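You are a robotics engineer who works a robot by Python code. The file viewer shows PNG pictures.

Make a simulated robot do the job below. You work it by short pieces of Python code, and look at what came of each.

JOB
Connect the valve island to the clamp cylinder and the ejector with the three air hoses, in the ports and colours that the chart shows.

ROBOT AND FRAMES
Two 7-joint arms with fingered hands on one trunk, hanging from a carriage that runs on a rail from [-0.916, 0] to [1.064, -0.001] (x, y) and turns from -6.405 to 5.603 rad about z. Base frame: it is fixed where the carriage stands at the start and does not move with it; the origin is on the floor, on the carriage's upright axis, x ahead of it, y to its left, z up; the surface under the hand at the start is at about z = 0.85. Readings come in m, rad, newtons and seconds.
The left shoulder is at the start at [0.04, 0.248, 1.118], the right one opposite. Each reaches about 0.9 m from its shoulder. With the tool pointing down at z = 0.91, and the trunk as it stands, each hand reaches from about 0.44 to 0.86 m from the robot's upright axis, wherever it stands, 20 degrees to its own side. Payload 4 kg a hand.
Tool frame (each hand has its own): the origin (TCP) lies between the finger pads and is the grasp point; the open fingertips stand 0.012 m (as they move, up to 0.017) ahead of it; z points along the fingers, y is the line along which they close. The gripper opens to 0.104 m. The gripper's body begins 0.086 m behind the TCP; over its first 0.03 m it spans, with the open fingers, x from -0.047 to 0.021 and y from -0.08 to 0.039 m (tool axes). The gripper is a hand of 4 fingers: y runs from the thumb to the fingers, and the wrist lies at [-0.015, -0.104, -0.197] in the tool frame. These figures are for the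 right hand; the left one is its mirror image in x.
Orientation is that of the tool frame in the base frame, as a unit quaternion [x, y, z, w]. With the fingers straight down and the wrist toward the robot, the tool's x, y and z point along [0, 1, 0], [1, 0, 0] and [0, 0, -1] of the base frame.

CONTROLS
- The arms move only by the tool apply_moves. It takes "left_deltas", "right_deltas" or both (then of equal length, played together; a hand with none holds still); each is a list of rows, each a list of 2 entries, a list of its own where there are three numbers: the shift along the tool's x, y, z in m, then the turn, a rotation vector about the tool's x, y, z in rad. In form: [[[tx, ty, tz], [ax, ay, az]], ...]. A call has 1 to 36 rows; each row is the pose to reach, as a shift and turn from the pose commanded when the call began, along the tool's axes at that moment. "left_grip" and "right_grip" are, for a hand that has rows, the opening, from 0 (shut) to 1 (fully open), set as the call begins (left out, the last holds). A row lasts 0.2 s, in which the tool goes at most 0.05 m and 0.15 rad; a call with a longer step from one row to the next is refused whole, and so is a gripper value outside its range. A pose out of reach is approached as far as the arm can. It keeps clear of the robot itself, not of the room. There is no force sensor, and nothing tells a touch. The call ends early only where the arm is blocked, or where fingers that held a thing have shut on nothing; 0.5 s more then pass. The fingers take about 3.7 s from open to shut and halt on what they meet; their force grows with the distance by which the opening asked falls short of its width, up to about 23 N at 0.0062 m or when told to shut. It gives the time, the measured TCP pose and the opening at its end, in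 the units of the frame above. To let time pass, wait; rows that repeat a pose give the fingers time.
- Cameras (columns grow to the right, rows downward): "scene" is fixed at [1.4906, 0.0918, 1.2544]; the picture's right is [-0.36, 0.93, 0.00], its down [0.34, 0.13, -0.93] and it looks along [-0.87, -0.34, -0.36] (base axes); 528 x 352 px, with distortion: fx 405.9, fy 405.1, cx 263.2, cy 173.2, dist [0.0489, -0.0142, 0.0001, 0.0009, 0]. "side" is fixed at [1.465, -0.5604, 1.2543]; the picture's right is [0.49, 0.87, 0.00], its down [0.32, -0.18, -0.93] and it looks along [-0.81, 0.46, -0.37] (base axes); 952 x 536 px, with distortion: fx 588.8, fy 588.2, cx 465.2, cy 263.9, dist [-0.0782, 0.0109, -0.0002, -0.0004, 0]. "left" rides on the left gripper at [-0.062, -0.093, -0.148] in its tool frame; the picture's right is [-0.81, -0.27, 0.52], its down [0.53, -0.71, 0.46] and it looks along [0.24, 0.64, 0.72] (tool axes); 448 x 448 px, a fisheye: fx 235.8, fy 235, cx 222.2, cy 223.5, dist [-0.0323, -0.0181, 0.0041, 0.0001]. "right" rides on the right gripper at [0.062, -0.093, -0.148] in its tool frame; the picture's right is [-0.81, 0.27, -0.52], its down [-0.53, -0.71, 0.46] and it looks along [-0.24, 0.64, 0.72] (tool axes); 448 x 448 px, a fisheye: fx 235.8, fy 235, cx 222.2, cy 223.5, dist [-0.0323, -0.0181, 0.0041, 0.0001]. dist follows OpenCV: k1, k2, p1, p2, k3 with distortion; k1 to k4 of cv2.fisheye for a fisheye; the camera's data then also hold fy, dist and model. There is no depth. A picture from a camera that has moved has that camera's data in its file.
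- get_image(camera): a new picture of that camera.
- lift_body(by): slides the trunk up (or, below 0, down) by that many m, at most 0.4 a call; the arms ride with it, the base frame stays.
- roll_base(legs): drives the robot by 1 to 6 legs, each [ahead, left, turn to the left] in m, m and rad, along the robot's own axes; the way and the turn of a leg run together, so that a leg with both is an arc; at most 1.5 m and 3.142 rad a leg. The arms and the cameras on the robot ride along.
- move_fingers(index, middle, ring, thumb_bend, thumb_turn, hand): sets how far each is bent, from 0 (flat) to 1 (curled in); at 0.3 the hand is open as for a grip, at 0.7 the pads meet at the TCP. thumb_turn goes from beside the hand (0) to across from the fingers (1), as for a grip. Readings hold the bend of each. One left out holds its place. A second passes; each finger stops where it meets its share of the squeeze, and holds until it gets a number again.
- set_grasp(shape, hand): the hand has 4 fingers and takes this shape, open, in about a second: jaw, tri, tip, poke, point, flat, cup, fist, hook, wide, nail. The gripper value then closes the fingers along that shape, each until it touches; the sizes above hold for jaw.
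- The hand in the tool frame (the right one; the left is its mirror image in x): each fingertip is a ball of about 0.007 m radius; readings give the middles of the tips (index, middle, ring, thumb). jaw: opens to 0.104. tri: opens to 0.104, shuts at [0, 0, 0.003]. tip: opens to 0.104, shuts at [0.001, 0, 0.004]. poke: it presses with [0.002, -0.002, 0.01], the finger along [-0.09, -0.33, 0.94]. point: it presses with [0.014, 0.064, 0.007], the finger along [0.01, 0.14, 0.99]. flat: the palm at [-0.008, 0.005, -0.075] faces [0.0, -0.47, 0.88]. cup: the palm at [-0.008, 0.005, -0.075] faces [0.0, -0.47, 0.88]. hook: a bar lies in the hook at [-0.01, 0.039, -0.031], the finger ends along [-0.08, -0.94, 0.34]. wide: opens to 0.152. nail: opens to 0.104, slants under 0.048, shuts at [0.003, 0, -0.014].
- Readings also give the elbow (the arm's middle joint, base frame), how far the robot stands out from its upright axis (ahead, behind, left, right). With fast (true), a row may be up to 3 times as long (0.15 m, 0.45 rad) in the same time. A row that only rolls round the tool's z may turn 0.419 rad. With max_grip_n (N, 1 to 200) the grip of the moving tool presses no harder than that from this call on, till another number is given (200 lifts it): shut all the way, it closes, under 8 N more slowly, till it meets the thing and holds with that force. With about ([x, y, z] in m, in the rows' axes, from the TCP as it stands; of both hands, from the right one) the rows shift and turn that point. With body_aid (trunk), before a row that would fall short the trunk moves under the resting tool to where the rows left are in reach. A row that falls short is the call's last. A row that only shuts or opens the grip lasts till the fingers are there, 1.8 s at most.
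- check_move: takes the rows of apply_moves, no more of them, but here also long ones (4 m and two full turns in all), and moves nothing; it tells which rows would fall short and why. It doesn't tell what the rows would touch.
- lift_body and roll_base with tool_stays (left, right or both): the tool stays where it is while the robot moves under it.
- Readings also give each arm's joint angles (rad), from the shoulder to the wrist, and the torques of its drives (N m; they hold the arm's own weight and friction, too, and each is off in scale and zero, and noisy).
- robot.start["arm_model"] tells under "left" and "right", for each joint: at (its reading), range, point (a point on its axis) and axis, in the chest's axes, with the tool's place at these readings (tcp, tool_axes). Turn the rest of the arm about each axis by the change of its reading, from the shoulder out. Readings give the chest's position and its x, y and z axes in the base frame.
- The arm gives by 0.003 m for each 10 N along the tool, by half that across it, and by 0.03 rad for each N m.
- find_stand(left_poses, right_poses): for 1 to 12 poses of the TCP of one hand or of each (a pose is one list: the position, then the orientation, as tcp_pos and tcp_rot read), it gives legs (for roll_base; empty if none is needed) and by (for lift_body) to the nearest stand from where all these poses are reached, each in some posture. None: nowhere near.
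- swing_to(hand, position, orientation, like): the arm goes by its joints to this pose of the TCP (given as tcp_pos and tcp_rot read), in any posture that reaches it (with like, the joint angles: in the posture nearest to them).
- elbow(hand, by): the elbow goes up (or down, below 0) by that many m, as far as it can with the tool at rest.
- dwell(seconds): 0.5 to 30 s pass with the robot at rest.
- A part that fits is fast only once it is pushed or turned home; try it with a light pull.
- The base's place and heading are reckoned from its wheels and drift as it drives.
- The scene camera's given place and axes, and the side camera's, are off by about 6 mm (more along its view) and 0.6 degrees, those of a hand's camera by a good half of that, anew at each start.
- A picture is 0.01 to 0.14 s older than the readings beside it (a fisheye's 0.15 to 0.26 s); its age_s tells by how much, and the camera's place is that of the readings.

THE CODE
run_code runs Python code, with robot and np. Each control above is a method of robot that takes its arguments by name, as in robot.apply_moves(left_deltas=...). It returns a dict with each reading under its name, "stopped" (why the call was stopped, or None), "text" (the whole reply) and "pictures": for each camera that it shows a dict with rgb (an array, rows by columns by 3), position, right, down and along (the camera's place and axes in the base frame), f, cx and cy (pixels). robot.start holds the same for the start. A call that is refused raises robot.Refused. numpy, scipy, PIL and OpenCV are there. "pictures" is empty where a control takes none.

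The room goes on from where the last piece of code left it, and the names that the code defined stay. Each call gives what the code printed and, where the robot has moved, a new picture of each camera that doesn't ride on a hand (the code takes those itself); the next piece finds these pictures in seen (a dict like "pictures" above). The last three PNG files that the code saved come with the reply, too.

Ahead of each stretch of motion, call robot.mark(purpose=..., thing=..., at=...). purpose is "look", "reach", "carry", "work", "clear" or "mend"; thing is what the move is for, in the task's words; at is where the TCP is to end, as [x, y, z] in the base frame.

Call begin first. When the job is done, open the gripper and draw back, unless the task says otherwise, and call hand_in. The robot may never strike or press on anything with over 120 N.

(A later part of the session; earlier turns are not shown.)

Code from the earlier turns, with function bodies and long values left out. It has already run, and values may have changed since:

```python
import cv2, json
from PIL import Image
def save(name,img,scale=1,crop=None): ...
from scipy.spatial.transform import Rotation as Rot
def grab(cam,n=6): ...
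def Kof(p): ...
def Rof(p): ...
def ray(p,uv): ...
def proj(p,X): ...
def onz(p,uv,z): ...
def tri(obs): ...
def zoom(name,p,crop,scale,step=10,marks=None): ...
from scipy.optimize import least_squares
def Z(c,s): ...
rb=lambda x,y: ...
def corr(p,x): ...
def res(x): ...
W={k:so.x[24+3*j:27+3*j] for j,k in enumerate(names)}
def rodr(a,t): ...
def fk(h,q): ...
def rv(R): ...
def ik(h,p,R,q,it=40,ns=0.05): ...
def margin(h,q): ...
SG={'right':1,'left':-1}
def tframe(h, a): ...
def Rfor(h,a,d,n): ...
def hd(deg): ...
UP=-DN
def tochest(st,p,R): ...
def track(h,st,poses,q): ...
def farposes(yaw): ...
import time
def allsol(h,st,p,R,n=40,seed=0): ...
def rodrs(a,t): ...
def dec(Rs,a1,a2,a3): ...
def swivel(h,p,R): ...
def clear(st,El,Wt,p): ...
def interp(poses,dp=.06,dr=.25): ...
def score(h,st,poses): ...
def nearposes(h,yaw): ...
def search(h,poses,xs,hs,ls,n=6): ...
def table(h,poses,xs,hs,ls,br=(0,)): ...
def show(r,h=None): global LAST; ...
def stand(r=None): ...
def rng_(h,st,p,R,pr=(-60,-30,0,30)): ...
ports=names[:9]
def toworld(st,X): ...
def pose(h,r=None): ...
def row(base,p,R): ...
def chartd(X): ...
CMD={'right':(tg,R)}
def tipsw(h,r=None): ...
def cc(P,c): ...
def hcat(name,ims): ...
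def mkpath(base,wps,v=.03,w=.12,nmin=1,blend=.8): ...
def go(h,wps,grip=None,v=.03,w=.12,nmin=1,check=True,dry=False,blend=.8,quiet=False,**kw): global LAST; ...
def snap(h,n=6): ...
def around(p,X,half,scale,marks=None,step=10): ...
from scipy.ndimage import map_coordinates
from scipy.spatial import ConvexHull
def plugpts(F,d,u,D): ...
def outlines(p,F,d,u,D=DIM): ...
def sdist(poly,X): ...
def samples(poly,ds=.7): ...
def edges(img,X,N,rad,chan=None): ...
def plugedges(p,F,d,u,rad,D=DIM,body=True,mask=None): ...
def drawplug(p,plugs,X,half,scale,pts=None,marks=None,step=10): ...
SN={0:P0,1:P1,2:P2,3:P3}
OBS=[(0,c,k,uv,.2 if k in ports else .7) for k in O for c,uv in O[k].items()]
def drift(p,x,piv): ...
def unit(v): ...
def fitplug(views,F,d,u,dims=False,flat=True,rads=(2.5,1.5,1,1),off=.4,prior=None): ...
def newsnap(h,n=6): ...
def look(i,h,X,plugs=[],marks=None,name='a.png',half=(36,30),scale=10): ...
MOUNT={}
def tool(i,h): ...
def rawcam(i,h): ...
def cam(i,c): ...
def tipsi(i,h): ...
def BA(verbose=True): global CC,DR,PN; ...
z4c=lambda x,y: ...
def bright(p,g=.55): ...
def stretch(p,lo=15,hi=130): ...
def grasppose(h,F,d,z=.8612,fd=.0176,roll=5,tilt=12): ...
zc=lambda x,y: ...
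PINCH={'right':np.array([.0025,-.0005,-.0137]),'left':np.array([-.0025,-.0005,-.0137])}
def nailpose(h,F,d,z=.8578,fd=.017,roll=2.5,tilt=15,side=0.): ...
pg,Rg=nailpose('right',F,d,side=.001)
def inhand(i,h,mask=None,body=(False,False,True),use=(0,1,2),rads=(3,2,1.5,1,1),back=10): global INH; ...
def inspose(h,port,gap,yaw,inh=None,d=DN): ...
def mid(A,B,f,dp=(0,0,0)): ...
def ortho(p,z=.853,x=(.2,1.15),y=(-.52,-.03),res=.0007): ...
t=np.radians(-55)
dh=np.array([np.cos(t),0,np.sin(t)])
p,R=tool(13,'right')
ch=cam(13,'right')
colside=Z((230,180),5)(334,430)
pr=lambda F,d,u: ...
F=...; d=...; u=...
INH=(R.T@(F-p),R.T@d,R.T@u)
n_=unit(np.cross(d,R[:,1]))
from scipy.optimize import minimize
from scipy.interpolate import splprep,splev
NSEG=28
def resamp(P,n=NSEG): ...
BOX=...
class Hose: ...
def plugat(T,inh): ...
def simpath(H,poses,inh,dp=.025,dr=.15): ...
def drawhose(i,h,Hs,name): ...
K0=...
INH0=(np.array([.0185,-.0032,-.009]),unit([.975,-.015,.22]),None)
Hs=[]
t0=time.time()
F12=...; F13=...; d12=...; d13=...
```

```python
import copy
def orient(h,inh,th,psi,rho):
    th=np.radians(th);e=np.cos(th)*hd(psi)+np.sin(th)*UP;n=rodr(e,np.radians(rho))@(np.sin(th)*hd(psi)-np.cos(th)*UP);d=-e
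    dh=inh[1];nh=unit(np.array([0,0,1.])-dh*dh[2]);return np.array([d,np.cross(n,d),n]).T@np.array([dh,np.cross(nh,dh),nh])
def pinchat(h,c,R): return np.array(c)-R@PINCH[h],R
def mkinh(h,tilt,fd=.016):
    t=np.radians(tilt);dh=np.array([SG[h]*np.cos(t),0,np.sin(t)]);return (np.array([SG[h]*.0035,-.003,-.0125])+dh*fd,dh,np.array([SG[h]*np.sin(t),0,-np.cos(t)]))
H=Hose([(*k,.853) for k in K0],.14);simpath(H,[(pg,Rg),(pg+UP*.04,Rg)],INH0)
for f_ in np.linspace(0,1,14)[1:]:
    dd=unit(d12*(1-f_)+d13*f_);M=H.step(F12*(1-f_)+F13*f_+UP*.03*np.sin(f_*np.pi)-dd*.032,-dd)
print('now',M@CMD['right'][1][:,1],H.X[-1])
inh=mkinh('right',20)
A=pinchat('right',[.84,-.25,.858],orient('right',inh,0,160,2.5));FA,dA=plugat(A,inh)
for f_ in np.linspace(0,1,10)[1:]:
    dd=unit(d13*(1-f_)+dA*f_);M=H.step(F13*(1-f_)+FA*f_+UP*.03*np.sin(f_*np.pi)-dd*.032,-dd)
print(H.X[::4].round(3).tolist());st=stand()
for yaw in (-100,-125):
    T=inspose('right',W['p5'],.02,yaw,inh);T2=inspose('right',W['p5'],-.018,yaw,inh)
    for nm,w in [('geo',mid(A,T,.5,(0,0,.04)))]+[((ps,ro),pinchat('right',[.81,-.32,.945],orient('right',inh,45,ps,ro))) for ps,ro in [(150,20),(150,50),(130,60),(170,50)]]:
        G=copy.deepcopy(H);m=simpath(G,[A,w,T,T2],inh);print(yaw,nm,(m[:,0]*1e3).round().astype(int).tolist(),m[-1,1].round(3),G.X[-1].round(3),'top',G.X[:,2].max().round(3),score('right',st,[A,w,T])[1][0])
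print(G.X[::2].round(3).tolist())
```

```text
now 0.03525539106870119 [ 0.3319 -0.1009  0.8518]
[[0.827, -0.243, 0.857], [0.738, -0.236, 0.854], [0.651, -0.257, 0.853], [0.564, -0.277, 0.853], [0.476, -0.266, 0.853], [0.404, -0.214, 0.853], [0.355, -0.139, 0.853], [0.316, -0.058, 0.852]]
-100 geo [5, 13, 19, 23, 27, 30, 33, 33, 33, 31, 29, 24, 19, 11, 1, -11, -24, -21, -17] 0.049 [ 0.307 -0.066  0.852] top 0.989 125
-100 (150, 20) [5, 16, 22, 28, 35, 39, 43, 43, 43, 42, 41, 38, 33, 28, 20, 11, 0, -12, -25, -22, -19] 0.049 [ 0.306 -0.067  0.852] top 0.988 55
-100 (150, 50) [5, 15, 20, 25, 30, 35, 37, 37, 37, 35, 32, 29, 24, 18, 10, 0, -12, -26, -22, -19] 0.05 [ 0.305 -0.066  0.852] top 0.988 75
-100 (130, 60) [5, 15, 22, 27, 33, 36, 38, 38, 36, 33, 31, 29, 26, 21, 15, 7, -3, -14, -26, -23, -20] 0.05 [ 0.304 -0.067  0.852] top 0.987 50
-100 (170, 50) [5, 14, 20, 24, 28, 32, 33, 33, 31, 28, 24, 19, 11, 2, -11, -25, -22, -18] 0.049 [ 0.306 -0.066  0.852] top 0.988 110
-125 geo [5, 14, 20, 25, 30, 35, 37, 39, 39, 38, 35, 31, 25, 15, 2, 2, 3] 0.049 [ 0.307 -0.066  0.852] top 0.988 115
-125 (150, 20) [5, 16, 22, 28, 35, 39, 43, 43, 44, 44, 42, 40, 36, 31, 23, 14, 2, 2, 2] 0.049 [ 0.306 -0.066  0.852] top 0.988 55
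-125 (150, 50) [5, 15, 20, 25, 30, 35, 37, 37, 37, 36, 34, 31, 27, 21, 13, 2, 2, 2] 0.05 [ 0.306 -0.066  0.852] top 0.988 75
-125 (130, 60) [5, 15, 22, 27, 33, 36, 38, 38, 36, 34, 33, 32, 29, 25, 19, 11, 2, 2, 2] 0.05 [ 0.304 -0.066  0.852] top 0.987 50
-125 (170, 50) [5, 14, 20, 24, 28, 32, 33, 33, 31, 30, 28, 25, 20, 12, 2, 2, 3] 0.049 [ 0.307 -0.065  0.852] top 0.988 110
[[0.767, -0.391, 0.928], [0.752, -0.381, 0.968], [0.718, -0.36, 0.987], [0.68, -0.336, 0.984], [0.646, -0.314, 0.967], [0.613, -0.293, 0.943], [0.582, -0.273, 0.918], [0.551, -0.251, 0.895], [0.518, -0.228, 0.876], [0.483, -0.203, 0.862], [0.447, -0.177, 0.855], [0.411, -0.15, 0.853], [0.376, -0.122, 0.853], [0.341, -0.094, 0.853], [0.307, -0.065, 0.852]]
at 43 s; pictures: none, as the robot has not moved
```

```python
print('real collar',onz(cam(13,'scene'),Z((140,110),6)(1183,274),.858))
def mkH(mu,mp,lg=.145):
    H=Hose([(*k,.853) for k in K0],lg,mu,mp);H.m[16:19]+=.06;H.N=H.m.copy();simpath(H,[(pg,Rg),(pg+UP*.04,Rg)],INH0)
    for f_ in np.linspace(0,1,14)[1:]:
        dd=unit(d12*(1-f_)+d13*f_);M=H.step(F12*(1-f_)+F13*f_+UP*.03*np.sin(f_*np.pi)-dd*.032,-dd)
    return H,M@CMD['right'][1][:,1]
Hs=[]
for mu,mp in [(.5,.6),(.8,.6),(.8,1.2)]:
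    H0,M=mkH(mu,mp);Hs.append(H0.X);print(mu,mp,'now',M,H0.X[-1])
    for loc in ([.96,-.26],[1.02,-.27]):
        H=copy.deepcopy(H0);A=pinchat('right',[*loc,.858],orient('right',inh,0,166,2.5));FA,dA=plugat(A,inh)
        for f_ in np.linspace(0,1,12)[1:]:
            dd=unit(d13*(1-f_)+dA*f_);M=H.step(F13*(1-f_)+FA*f_+UP*.03*np.sin(f_*np.pi)-dd*.032,-dd)
        e1=H.X[-1].copy();T=inspose('right',W['p5'],.02,-115,inh);T2=inspose('right',W['p5'],-.018,-115,inh)
        m=simpath(H,[A,mid(A,T,.5,(0,0,.04)),T,T2],inh);print('  ',loc,e1.round(3),H.X[-1].round(3),(m[:,0]*1e3).round().astype(int).tolist(),H.X[::7].round(2).tolist())
drawhose(13,'right',Hs,'h.png')
```

```text
real collar [ 0.3451 -0.1089  0.858 ]
0.5 0.6 now 0.039114660435473236 [ 0.3431 -0.1123  0.8508]
   [0.96, -0.26] [ 0.345 -0.105  0.851] [ 0.324 -0.095  0.851] [5, 13, 18, 22, 25, 29, 32, 34, 34, 32, 29, 25, 18, 6, -19, -23, -26] [[0.77, -0.39, 0.93], [0.7, -0.29, 0.98], [0.6, -0.22, 0.89], [0.46, -0.16, 0.85], [0.32, -0.1, 0.85]]
   [1.02, -0.27] [ 0.394 -0.131  0.851] [ 0.358 -0.121  0.851] [5, 13, 17, 21, 24, 27, 29, 31, 31, 30, 27, 22, 14, -28, -41, -41, -40] [[0.77, -0.39, 0.93], [0.74, -0.27, 0.98], [0.66, -0.18, 0.89], [0.51, -0.15, 0.85], [0.36, -0.12, 0.85]]
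0.8 0.6 now 0.03927406977636904 [ 0.3491 -0.1196  0.8508]
   [0.96, -0.26] [ 0.344 -0.112  0.851] [ 0.338 -0.107  0.851] [5, 14, 18, 21, 24, 27, 30, 32, 32, 31, 28, 22, 14, -14, -32, -34, -34] [[0.77, -0.39, 0.93], [0.72, -0.28, 0.98], [0.63, -0.2, 0.89], [0.49, -0.15, 0.85], [0.34, -0.11, 0.85]]
   [1.02, -0.27] [ 0.394 -0.127  0.851] [ 0.365 -0.12   0.851] [5, 12, 12, 10, 5, 25, 27, 29, 30, 28, 25, 20, -14, -31, -43, -42, -41] [[0.77, -0.39, 0.93], [0.74, -0.27, 0.98], [0.67, -0.18, 0.89], [0.52, -0.15, 0.85], [0.36, -0.12, 0.85]]
0.8 1.2 now 0.03933199809631408 [ 0.3513 -0.1214  0.8487]
   [0.96, -0.26] [ 0.348 -0.118  0.849] [ 0.345 -0.113  0.849] [5, 14, 19, 22, 25, 28, 31, 33, 33, 32, 29, 24, 15, -20, -36, -37, -36] [[0.77, -0.39, 0.93], [0.73, -0.28, 0.98], [0.64, -0.19, 0.89], [0.5, -0.15, 0.85], [0.34, -0.11, 0.85]]
   [1.02, -0.27] [ 0.393 -0.128  0.849] [ 0.388 -0.125  0.849] [5, 11, 9, 2, -4, -5, -4, -2, -4, -7, -12, -19, -28, -37, -46, -45, -43] [[0.77, -0.39, 0.93], [0.76, -0.27, 0.98], [0.69, -0.19, 0.88], [0.54, -0.17, 0.85], [0.39, -0.13, 0.85]]
at 43 s; pictures: none, as the robot has not moved
```

```python
def handR(h,tilt,psi,roll=2.5): return nailpose(h,np.zeros(3),-hd(psi),roll=roll,tilt=tilt)[1]
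w1=pinchat('right',[.86,-.335,.965],handR('right',-50,195));w2=pinchat('right',[.97,-.27,.885],handR('right',-10,170));w3=pinchat('right',[.99,-.265,.8588],handR('right',24,166))
robot.mark(purpose='mend',thing='black air hose, island end',at=w3[0].tolist())
r=go('right',[w1,w2,w3],v=.025,w=.1)
i=newsnap('right');INH=mkinh('right',15);pl=inhand(i,'right',rads=(6,4,3,2,1,1));look(i,'right',pl[0]-pl[1]*.008,[pl],tipsi(i,'right'))
```

```text
stopped None t 48.8 base [0.8827, -0.0035, -1.197] chest [0.8832, -0.0005, 1.4488]
right [0.9934, -0.2653, 0.8435] [0.971, -0.112, 0.206, 0.044] open 0.007 bend [0.75, 0.97, 0.99, 0.5, 1.0]
 q [-0.272, 0.215, -0.977, 1.637, -0.93, -1.094, 2.077] el [0.6001, -0.0793, 1.1334]
 tips [[0.0038, 0.0072, -0.0129], [-0.0087, -0.0019, -0.0535], [-0.0249, -0.006, -0.061], [0.0016, -0.0145, -0.0168]]
 tau [1.03, -3.77, -0.85, 7.43, -0.65, 0.09, -0.02]
 rows 24 err mm [ 0.5  1.6 -1.8] rot [ 0.0032 -0.0048  0.0064]
snap 14
F [ 1.0057 -0.2652  0.86  ] d [ 0.9815 -0.131   0.1393] off [[0.24, 0.0], [0.02, 0.24], [0.18, -0.16]]
in hand [ 0.0172 -0.0035 -0.0095] [ 0.9573 -0.1006  0.271 ] tip [ 0.0315 -0.005  -0.0055]
tips rel (d,y,n) [[-14.8, 9.2, 0.4], [-15.8, -12.7, -2.8]]
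crop (450, 382) 10; crop (137, 232) 10; crop (179, 229) 10;
at 50 s; pictures: scene, side, a.png
```

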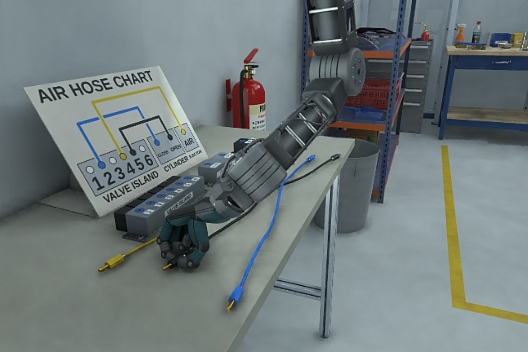

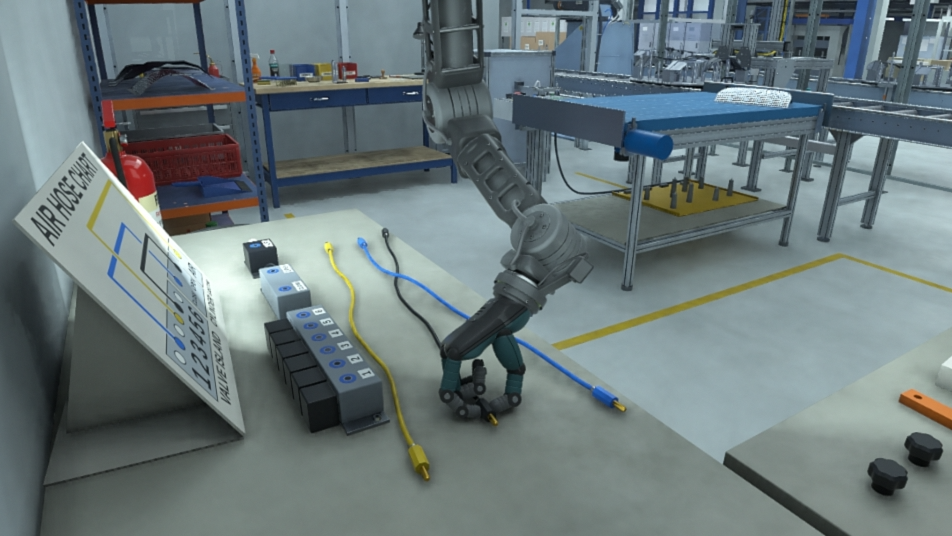

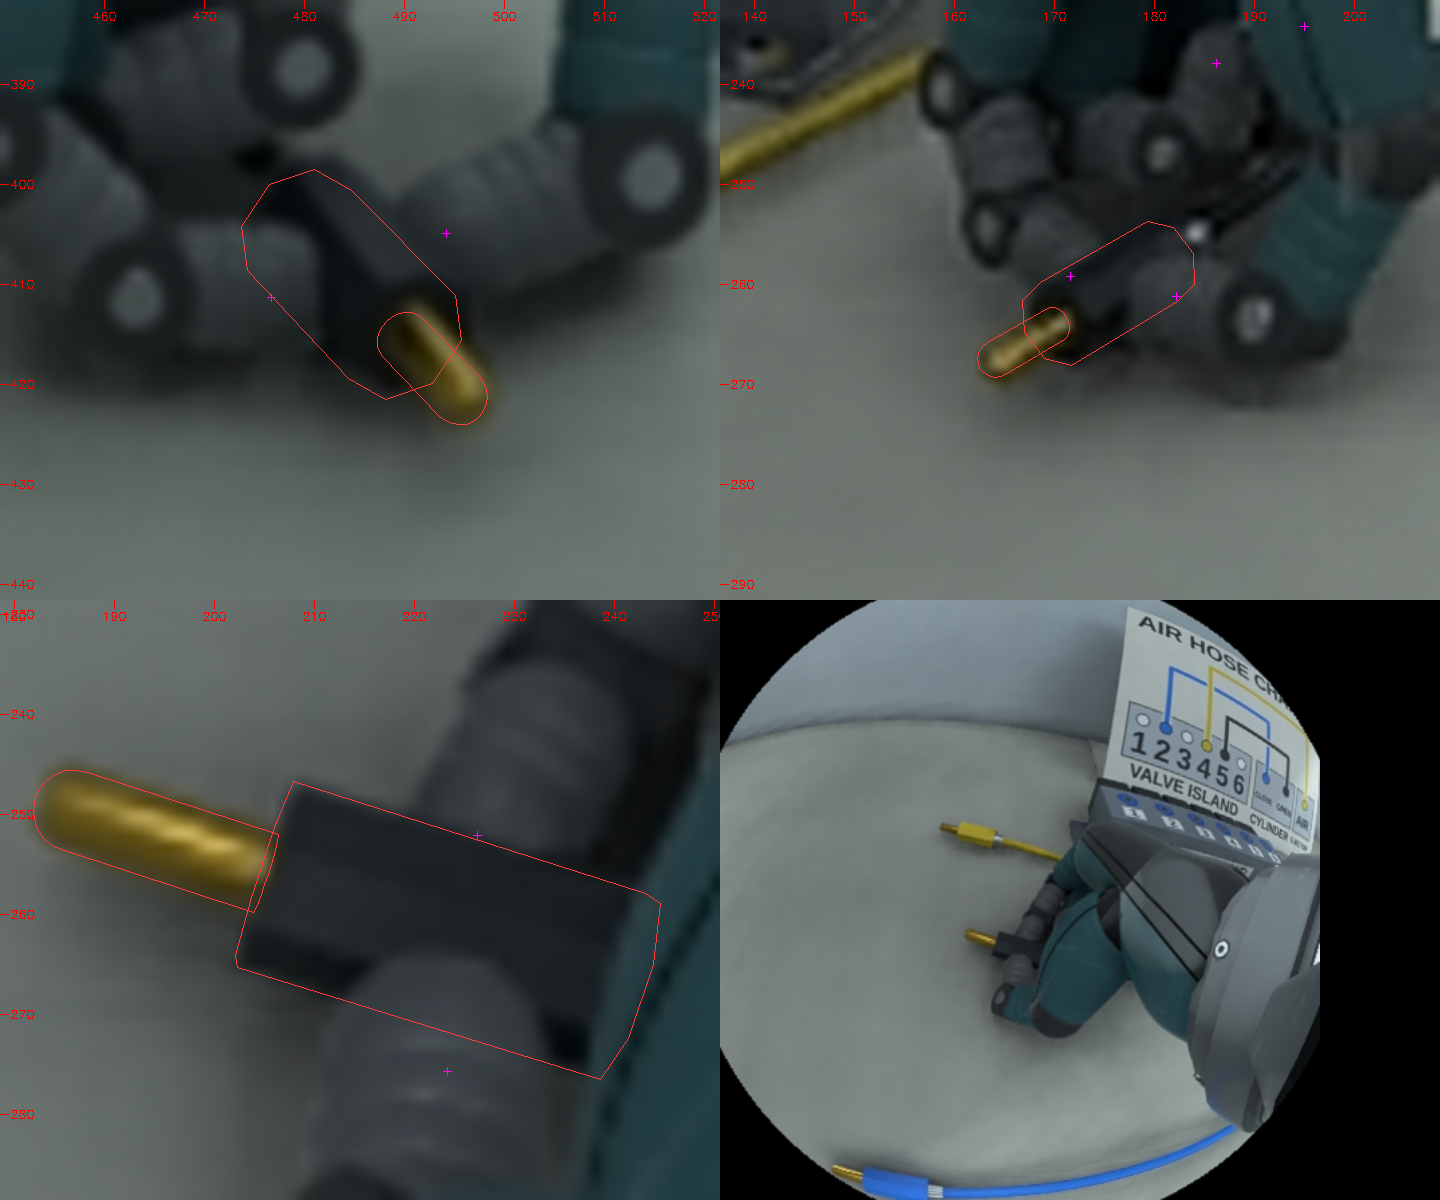

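```python
r=go('right',[CMD['right']],grip=0.,check=False,max_grip_n=15)
i=newsnap('right');pl=inhand(i,'right',rads=(4,3,2,1,1));look(i,'right',pl[0]-pl[1]*.008,[pl],tipsi(i,'right'))
```

```text
stopped None t 50.6 base [0.8827, -0.0035, -1.197] chest [0.8832, -0.0005, 1.4488]
right [0.993, -0.2656, 0.8436] [0.971, -0.112, 0.205, 0.044] open 0.0056 bend [0.74, 1.0, 1.0, 0.5, 1.0]
 q [-0.272, 0.215, -0.977, 1.639, -0.93, -1.094, 2.075] el [0.6001, -0.0793, 1.1334]
 tips [[0.0032, 0.0088, -0.0123], [-0.0082, -0.0024, -0.0571], [-0.0249, -0.0048, -0.0636], [0.0027, -0.014, -0.0149]]
 tau [0.62, -3.5, -0.74, 7.26, -0.55, 0.09, -0.01]
 rows 1 err mm [ 0.1  1.3 -1.7] rot [ 0.0035 -0.0029  0.0063]
snap 15
F [ 1.0055 -0.2672  0.8577] d [ 0.9811 -0.1116  0.1581] off [[0.14, 0.07], [-0.17, -0.04], [0.11, 0.01]]
in hand [ 0.0165 -0.0017 -0.0071] [ 0.9609 -0.1186  0.2504] tip [ 0.0309 -0.0034 -0.0034]
tips rel (d,y,n) [[-15.3, 8.7, -1.6], [-13.7, -14.1, -4.0]]
crop (448, 384) 10; crop (136, 232) 10; crop (179, 228) 10;
at 51 s; pictures: scene, side, a.png
```

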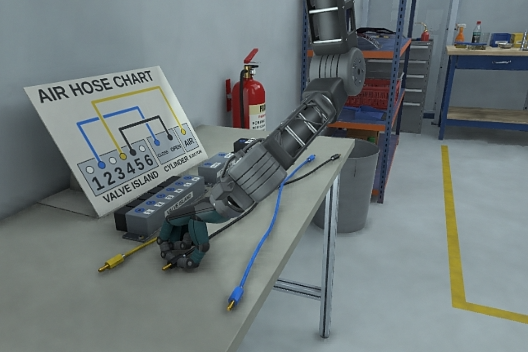

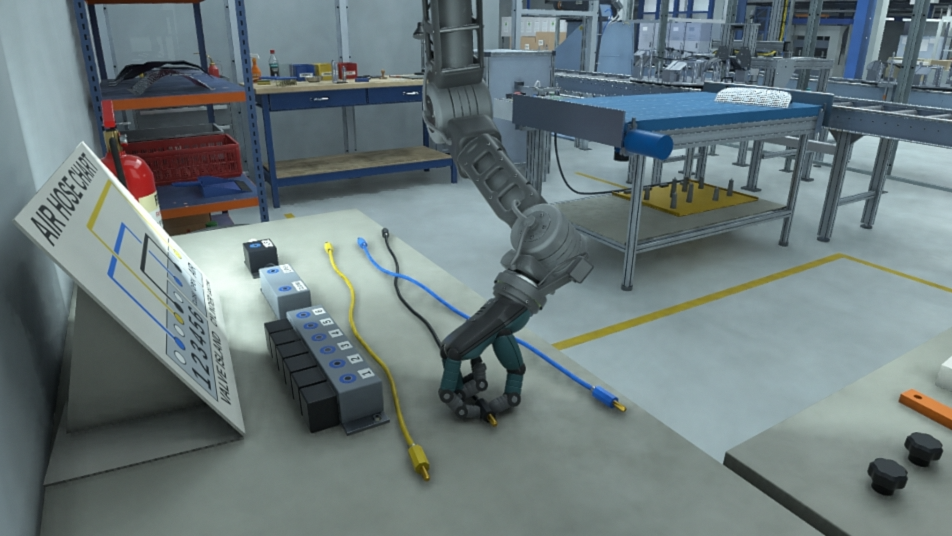

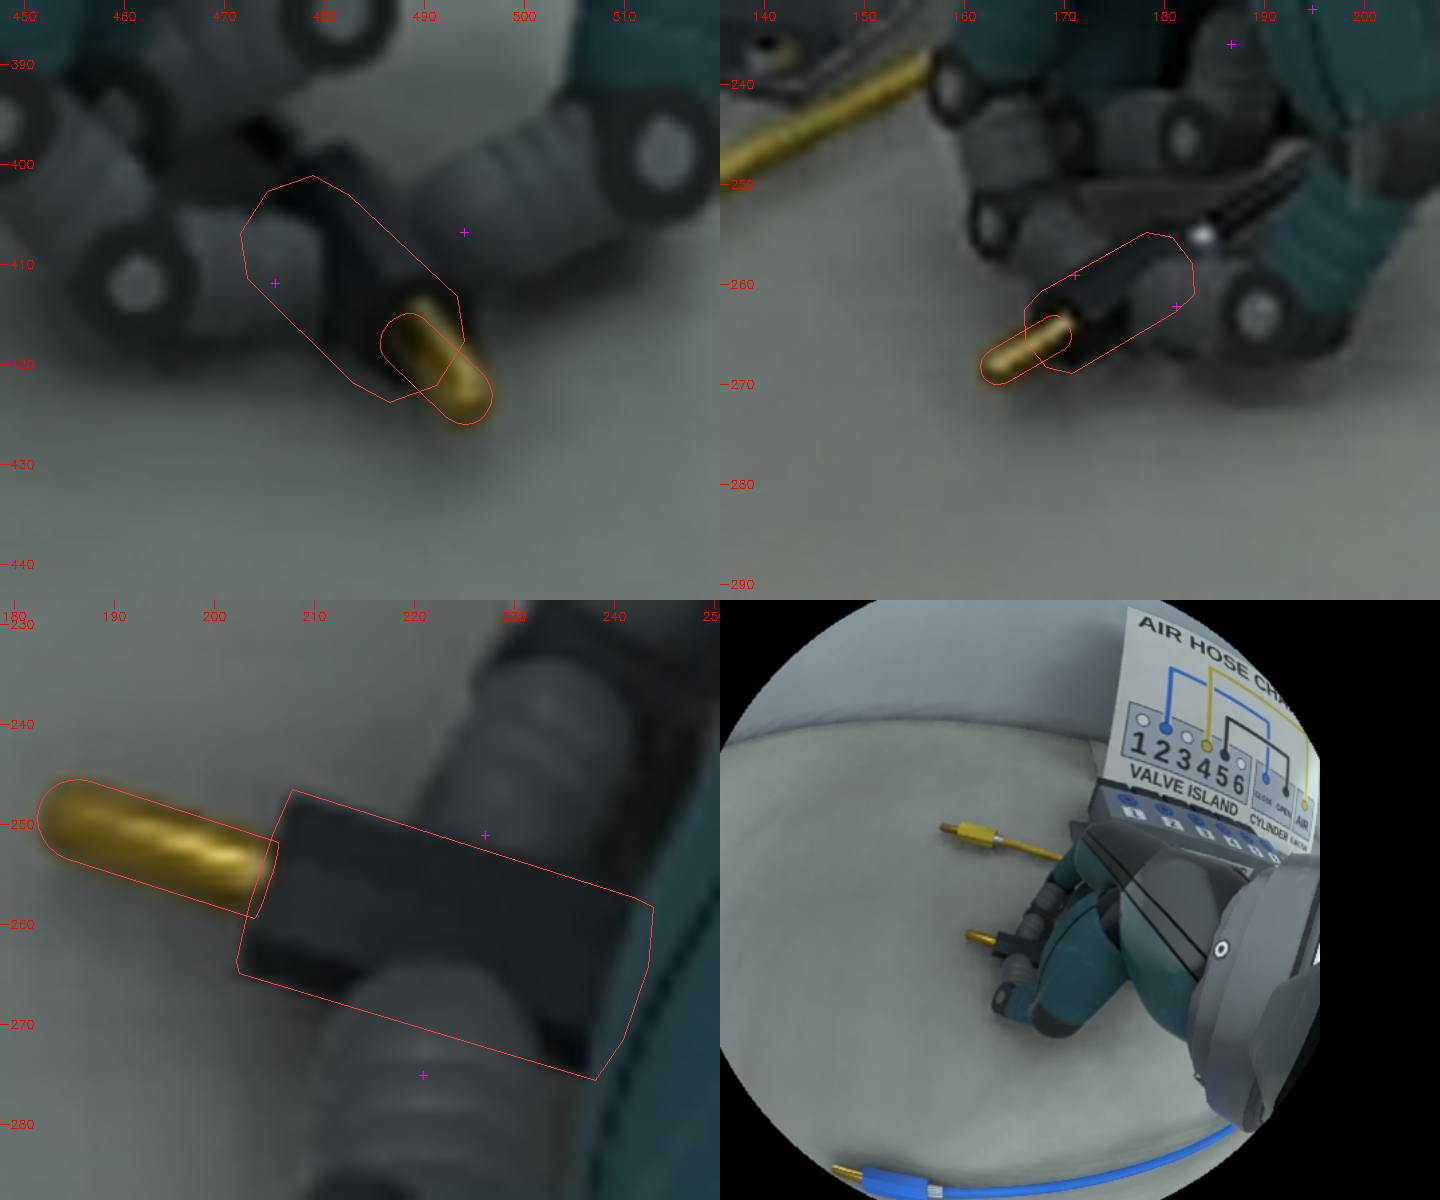

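```python
INH=(np.array([.0172,-.0035,-.0093]),unit([.957,-.1,.275]),INH[2])
robot.mark(purpose='carry',thing='black air hose to valve island port 5',at=inspose('right',W['p5'],-.018,-115)[0].tolist())
A=CMD['right'];T=inspose('right',W['p5'],.03,-115)
r=go('right',[(A[0]+UP*.025,A[1]),mid(A,T,.5,(0,0,.04)),T],v=.025,w=.1)
i=newsnap('right');p,R=tool(i,'right');pl=(p+R@INH[0],R@INH[1],R@INH[2]);look(i,'right',pl[0]-UP*.02,[pl],[W[k] for k in ports],half=(60,50),scale=6)
```

```text
stopped None t 55.9 base [0.8827, -0.0035, -1.197] chest [0.8833, -0.0004, 1.448]
right [0.764, -0.4035, 0.9564] [0.695, 0.393, -0.491, 0.347] open 0.0056 bend [0.74, 1.0, 1.0, 0.5, 1.0]
 q [-0.099, 0.845, -1.223, 1.899, -1.316, -1.353, 0.731] el [0.4556, -0.1979, 1.2124]
 tips [[0.0032, 0.0088, -0.0123], [-0.008, -0.0033, -0.0578], [-0.0247, -0.0042, -0.0637], [0.0036, -0.0143, -0.015]]
 tau [2.09, 5.75, 2.36, 6.33, -0.75, -0.42, 0.07]
 rows 23 err mm [ 1.6  0.3 -1.6] rot [ 0.0028  0.0024 -0.0036]
snap 16
crop (248, 256) 6; crop (117, 122) 6; crop (118, 197) 6;
at 57 s; pictures: scene, side, a.png
```

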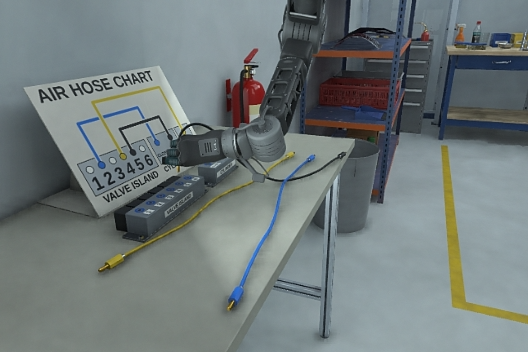

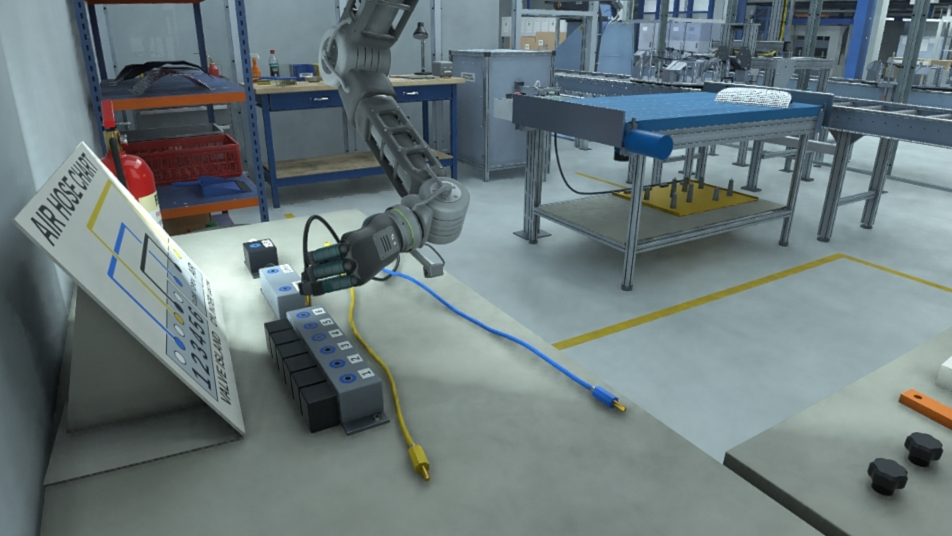

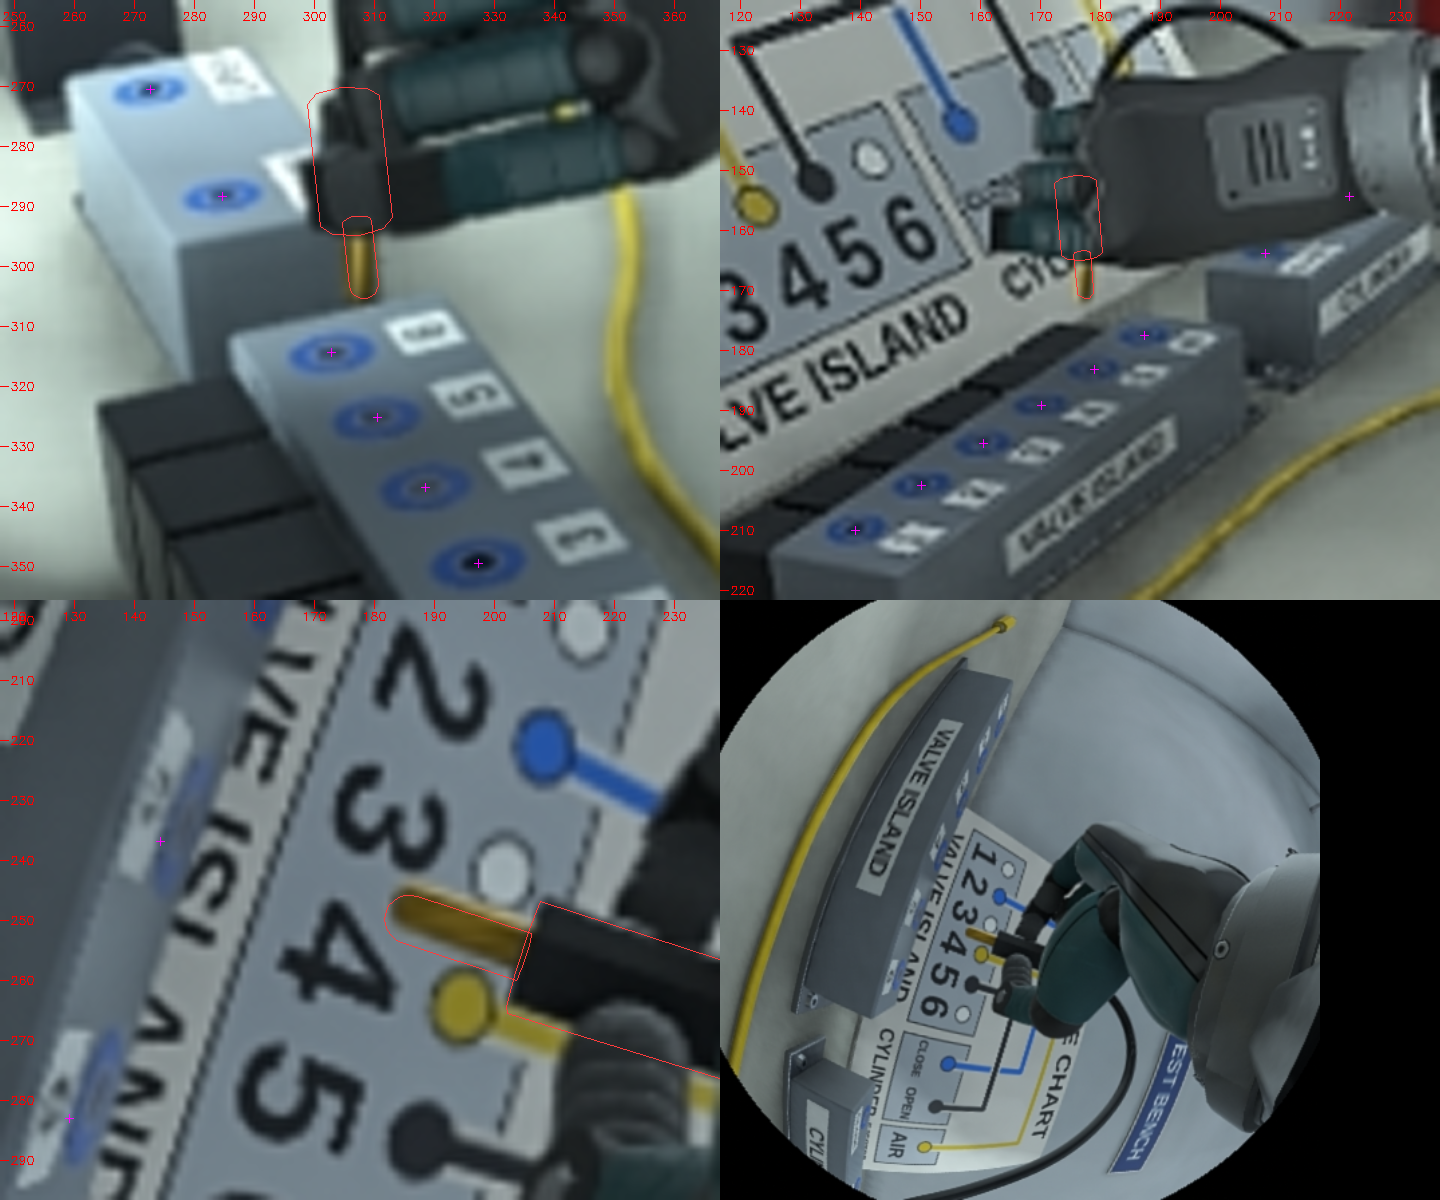

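```python
def ringfit(p,X,rad=8,r=.0102):
    an=np.arange(48)*np.pi/24;c=proj(p,X)[0];poly=proj(p,X+r*np.c_[np.cos(an),np.sin(an),0*an]);poly=poly[ConvexHull(poly).vertices]
    im=p['rgb'].astype(float);bl=(im[...,2]-im[...,0])/(im.sum(2)/3+20)
    lo=np.maximum(np.floor(poly.min(0)-rad-3),0).astype(int);hi=np.minimum(np.ceil(poly.max(0)+rad+3),im.shape[1::-1]).astype(int)
    G=np.stack(np.meshgrid(np.arange(lo[0],hi[0]),np.arange(lo[1],hi[1])),-1).reshape(-1,2);v=np.clip(bl[G[:,1],G[:,0]],.12,None)
    def sc_(o):
        sd=sdist(poly+o,G);m=1/(1+np.exp(np.clip(sd/.45,-30,30)));w=1/(1+np.exp(np.clip((sd-2.5)/.45,-30,30)))-m;return -(m@v/m.sum()-w@v/w.sum())
    g=[(sc_(np.array([x,y])),x,y) for x in range(-rad,rad+1) for y in range(-rad,rad+1)];o=minimize(sc_,min(g)[1:],method='Nelder-Mead',options=dict(xatol=.02,initial_simplex=np.array(min(g)[1:])+np.array([[0,0],[.5,0],[0,.5]])))
    return c+o.x,-o.fun,o.x
for i_,ks in [(13,['p2','p3','p4','p5','p6','close']),(16,['p4','p5','p6']),(14,['p1','p2','p3'])]:
    for k in ks:
        uv,q,o=ringfit(cam(i_,'right'),W[k]);print(i_,k,uv.round(1),round(q,2),o.round(1))
        if q>.05: OBS.append((i_,'right',k,uv,.5))
for c in ('side','scene'): print(c,[ringfit(cam(0,c),W[k],2)[2].round(2).tolist() for k in ports])
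i=16;tipc=pl[0]+pl[1]*.015
hcat('a.png',[around(cam(i,'side'),tipc,(14,28),16,step=5),around(cam(i,'scene'),tipc,(10,20),22,step=5)])
hcat('b.png',[around(cam(i,'right'),tipc,(50,35),13)])
```

```text
13 p2 [197.1 104.5] 0.23 [ 1.9 -1.2]
13 p3 [177.  138.5] 0.24 [ 2.2 -1.3]
13 p4 [156.1 178.3] 0.25 [ 2.7 -1.8]
13 p5 [136.  221.7] 0.19 [ 2.9 -1.7]
13 p6 [118.4 264.9] 0.22 [ 3.  -2.1]
13 close [ 89.2 359.9] 0.22 [ 2.6 -1.8]
16 p4 [164.3 190.2] 0.21 [ 3.6 -2.7]
16 p5 [148.1 234.1] 0.12 [ 3.9 -2.7]
16 p6 [133.2 279.6] 0.17 [ 4.  -3.4]
14 p1 [304.1 148.7] 0.32 [-1.4 -1.6]
14 p2 [331.5 156.1] 0.31 [-1.3 -1.6]
14 p3 [355.2 163.5] 0.28 [-1.2 -1.7]
side [[0.0, 0.12], [0.09, 0.1], [0.05, 0.05], [0.08, 0.07], [-0.03, 0.14], [0.1, 0.15], [0.25, 0.03], [0.08, 0.25], [0.01, -0.6]]
scene [[0.06, -0.04], [0.16, -0.12], [0.02, 0.04], [-0.04, -0.03], [-0.02, -0.01], [0.07, -0.06], [0.07, -0.12], [-0.06, 0.06], [0.02, -0.08]]
crop (294, 275) 16
crop (167, 150) 22
crop (135, 214) 13
at 57 s; pictures: a.png, b.png
```

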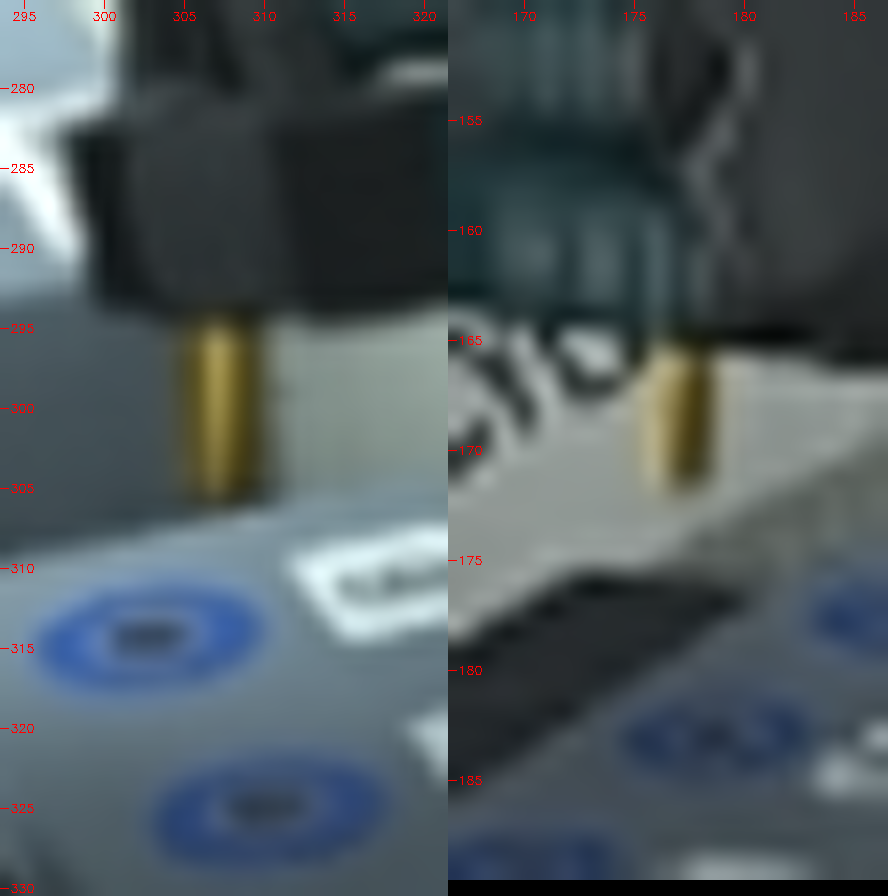

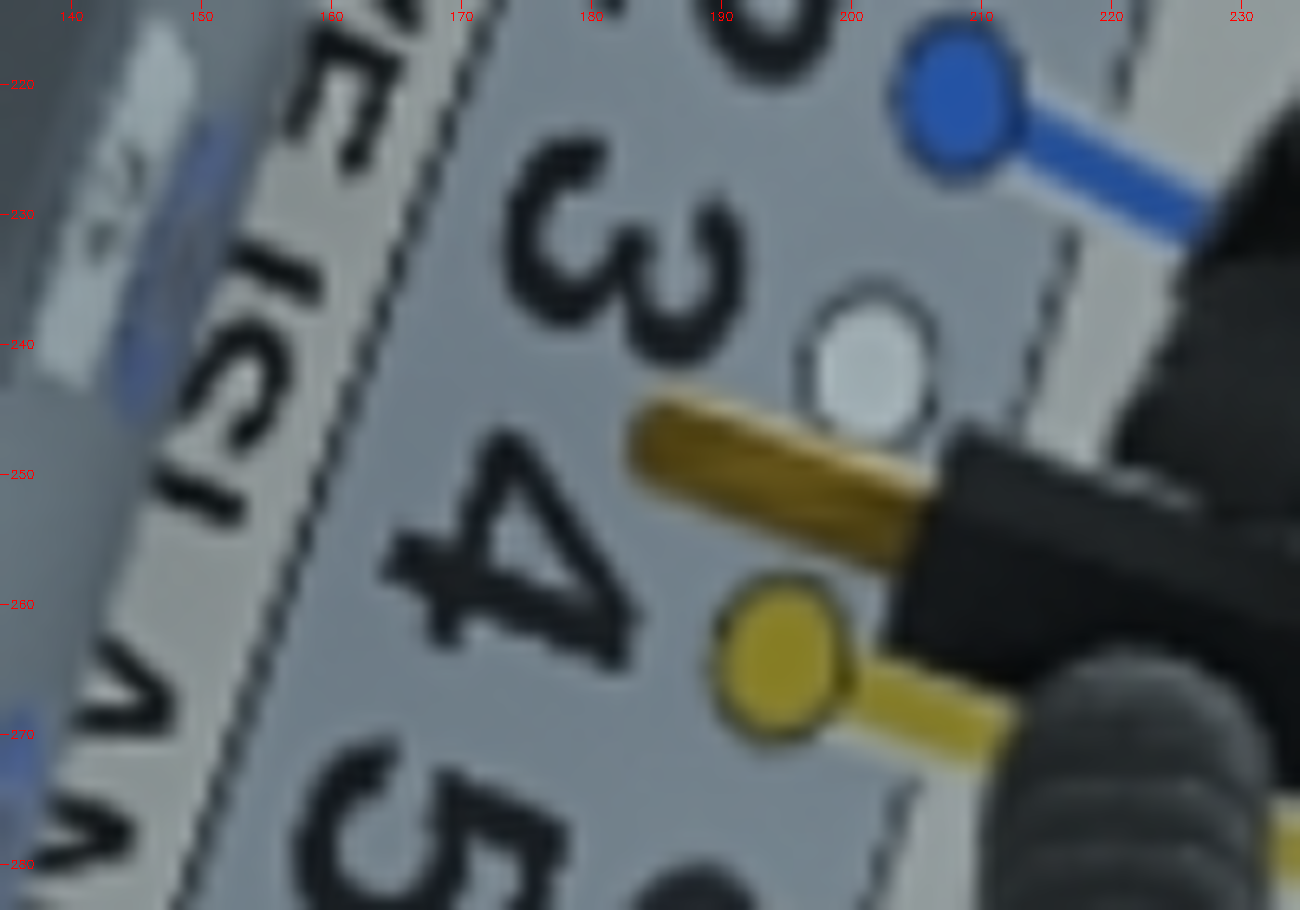

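```python
OBS+=[(16,'side','t16',Z((294,275),16)(219,468),.3),(16,'scene','t16',Z((167,150),22)(676-448,462),.3),(16,'right','t16',Z((135,214),13)(672,438),.3)]
import inspect
def tool(i,h):
    P=SN[i];p1,R1=pose(h,P['r']);R2=Rof(P[h])@MOUNT[h][1].T;p2=P[h]['position']-R2@MOUNT[h][0]
    if 'cmd' in P and h in P['cmd'] and not P.get('contact'):
        p3,R3=P['cmd'][h];return .55*p1+.2*p2+.25*p3,Rot.from_matrix([R1,R2,R3]).mean([.45,.45,.1]).as_matrix()
    return .7*p1+.3*p2,Rot.from_matrix([R1,R2]).mean().as_matrix()
BA();print();print({k:v.round(4).tolist() for k,v in PN.items()})
print('tip - port',(W['t16']-W['p5'])*1e3)
```

```text
Traceback (most recent call last):
  File "code44", line 9, in <module>
    BA();print();print({k:v.round(4).tolist() for k,v in PN.items()})
    ~~^^
  File "code22", line 46, in BA
    x0=np.concatenate([CC[c] for c in cams]+[np.zeros(3*len(sts)+6*len(hp))]+[W[k] for k in nm])
                                                                              ~^^^
KeyError: 't16'
at 57 s; pictures: none, as the robot has not moved
```

```python
W['t16']=tipc
BA();print();print({k:v.round(4).tolist() for k,v in PN.items()})
print('tip - port',(W['t16']-W['p5'])*1e3)
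def align(i,h,port,tips,ax=None):
    X,e=tri([(cam(i,c),uv) for c,uv in tips.items()])
    X=least_squares(lambda X:np.concatenate([proj(cam(i,c),X)[0]-uv for c,uv in tips.items()]),X,x_scale=.001).x
    print('tip-port mm',((X-W[port])*1e3).round(1),[(c,(proj(cam(i,c),X)[0]-uv).round(2).tolist()) for c,uv in tips.items()]);return X
def dirfit(i,h,X,extra=[]):
    global INH
    p,R=tool(i,h);ch=cam(i,h);d=R@INH[1];F=X-d*.0147;u0=proj(ch,F)[0];dv=proj(ch,F+d*.001)[0]-u0;T=tipsi(i,h);m=(T[0]+T[3])/2
    def pr(F,d,u):
        r=list((F+d*.0147-X)/.0003)+[((F+d*((m-F)@d))-m)@R[:,1]/.0007]
        for c,uv in extra:
            A_,B_=proj(cam(i,c),[F+d*.015,F-d*.03]);e=unit(B_-A_);r.append((e[0]*(uv-A_)[1]-e[1]*(uv-A_)[0])/.5)
        return np.array(r)
    F,d,u,o,D,E=fitplug([(ch,True,lambda X:(X-u0)@unit(dv)>-10*np.linalg.norm(dv))],F,d,R@INH[2],flat=False,rads=(3,2,1,1),prior=pr)
    INH=(R.T@(X-d*.0147-p),R.T@d,R.T@u);print('d',d,'inh',INH[:2],o);return X-d*.0147,d,u
pl=dirfit(16,'right',W['t16'],[('side',np.array([307.1,296]))]);look(16,'right',pl[0]-UP*.015,[pl],[W['p5']+UP*z for z in (0,.01,.02,.032,.09)],half=(50,44),scale=7)
```

```text
0 scene yF_col [-1.42 -0.59]
2 right yF_col [1.   0.37]
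tip 3 right 0 [ 0.07 -0.99]
tip 3 side 3 [-0.93 -0.11]
tip 3 side 0 [-0.92  0.3 ]
cost 65.78329287786478 {'scene': array([-0.0033,  0.0031, -0.0058, -0.0052,  0.0092,  0.0127]), 'side': array([-0.0028,  0.0008,  0.0093,  0.    ,  0.0101,  0.0007]), 'left': array([ 0.0006, -0.0008, -0.002 , -0.004 ,  0.0012, -0.0008]), 'right': array([ 0.0034,  0.0007, -0.0021,  0.0075, -0.01  ,  0.0001])} {1: array([0., 0., 0.]), 0: array([ 0.004 ,  0.0071, -0.0137])}
air [ 0.413  -0.3888  0.8968]; bF_col [ 1.0255 -0.1303  0.8607]; bF_tip [ 1.0723 -0.1263  0.8578]; bN_col [ 0.4101 -0.1773  0.8593]; bN_tip [ 0.3643 -0.1744  0.8577]; cbl [ 0.7114 -0.409   0.8961]; cbr [ 0.7114 -0.3591  0.8959]; close [ 0.6331 -0.3904  0.8968]; ctl [ 0.9328 -0.4097  0.8949]; ctr [ 0.9332 -0.3601  0.8951]; kF_col [ 0.9615 -0.1884  0.8604]; kF_tip [ 1.0078 -0.1817  0.8578]; kN_col [ 0.3565 -0.1253  0.8591]; kN_tip [ 0.3116 -0.1297  0.8579]; open [ 0.5527 -0.3894  0.8968]; p1 [ 0.9131 -0.392   0.8968]; p2 [ 0.8772 -0.3919  0.8968]; p3 [ 0.8412 -0.3916  0.8968]; p4 [ 0.8051 -0.3913  0.8968]; p5 [ 0.7691 -0.391   0.8968]; p6 [ 0.733  -0.3908  0.8968]; t16 [ 0.7691 -0.3922  0.9273]; yF_col [ 1.0111 -0.3599  0.861 ]; yF_tip [ 1.0575 -0.3685  0.8577]; yN_col [ 0.4048 -0.2496  0.8592]; yN_tip [ 0.3594 -0.2411  0.8577]; 
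{(0, 'left'): [0.0002, -0.0002, -0.0, 0.0001, 0.0005, -0.0007], (0, 'right'): [-0.0004, -0.0001, -0.0, -0.0007, -0.0011, 0.0001], (1, 'left'): [-0.0002, 0.0002, 0.0, -0.0003, -0.0004, 0.0006], (1, 'right'): [-0.0, -0.0005, 0.0002, 0.0029, -0.0002, -0.0001], (2, 'right'): [0.001, 0.0001, 0.0002, -0.0, 0.0012, -0.0004], (3, 'right'): [-0.0002, 0.0002, -0.0001, -0.0002, -0.0002, 0.0], (13, 'right'): [0.0001, 0.0, -0.0001, -0.0003, -0.0001, 0.0004], (14, 'right'): [0.0001, -0.0, -0.0001, 0.0001, 0.0001, 0.0], (16, 'right'): [-0.0004, 0.0006, -0.0002, -0.0004, -0.0003, -0.0001]}
tip - port [ 0.0517 -1.2114 30.4968]
d [ 0.0527 -0.0375 -0.9979] inh (array([ 0.0175, -0.0028, -0.0084]), array([ 0.957 , -0.0329,  0.2883])) [[0.0696 0.1789]]
crop (257, 259) 7; crop (127, 126) 7; crop (135, 204) 7;
at 57 s; pictures: a.png
```

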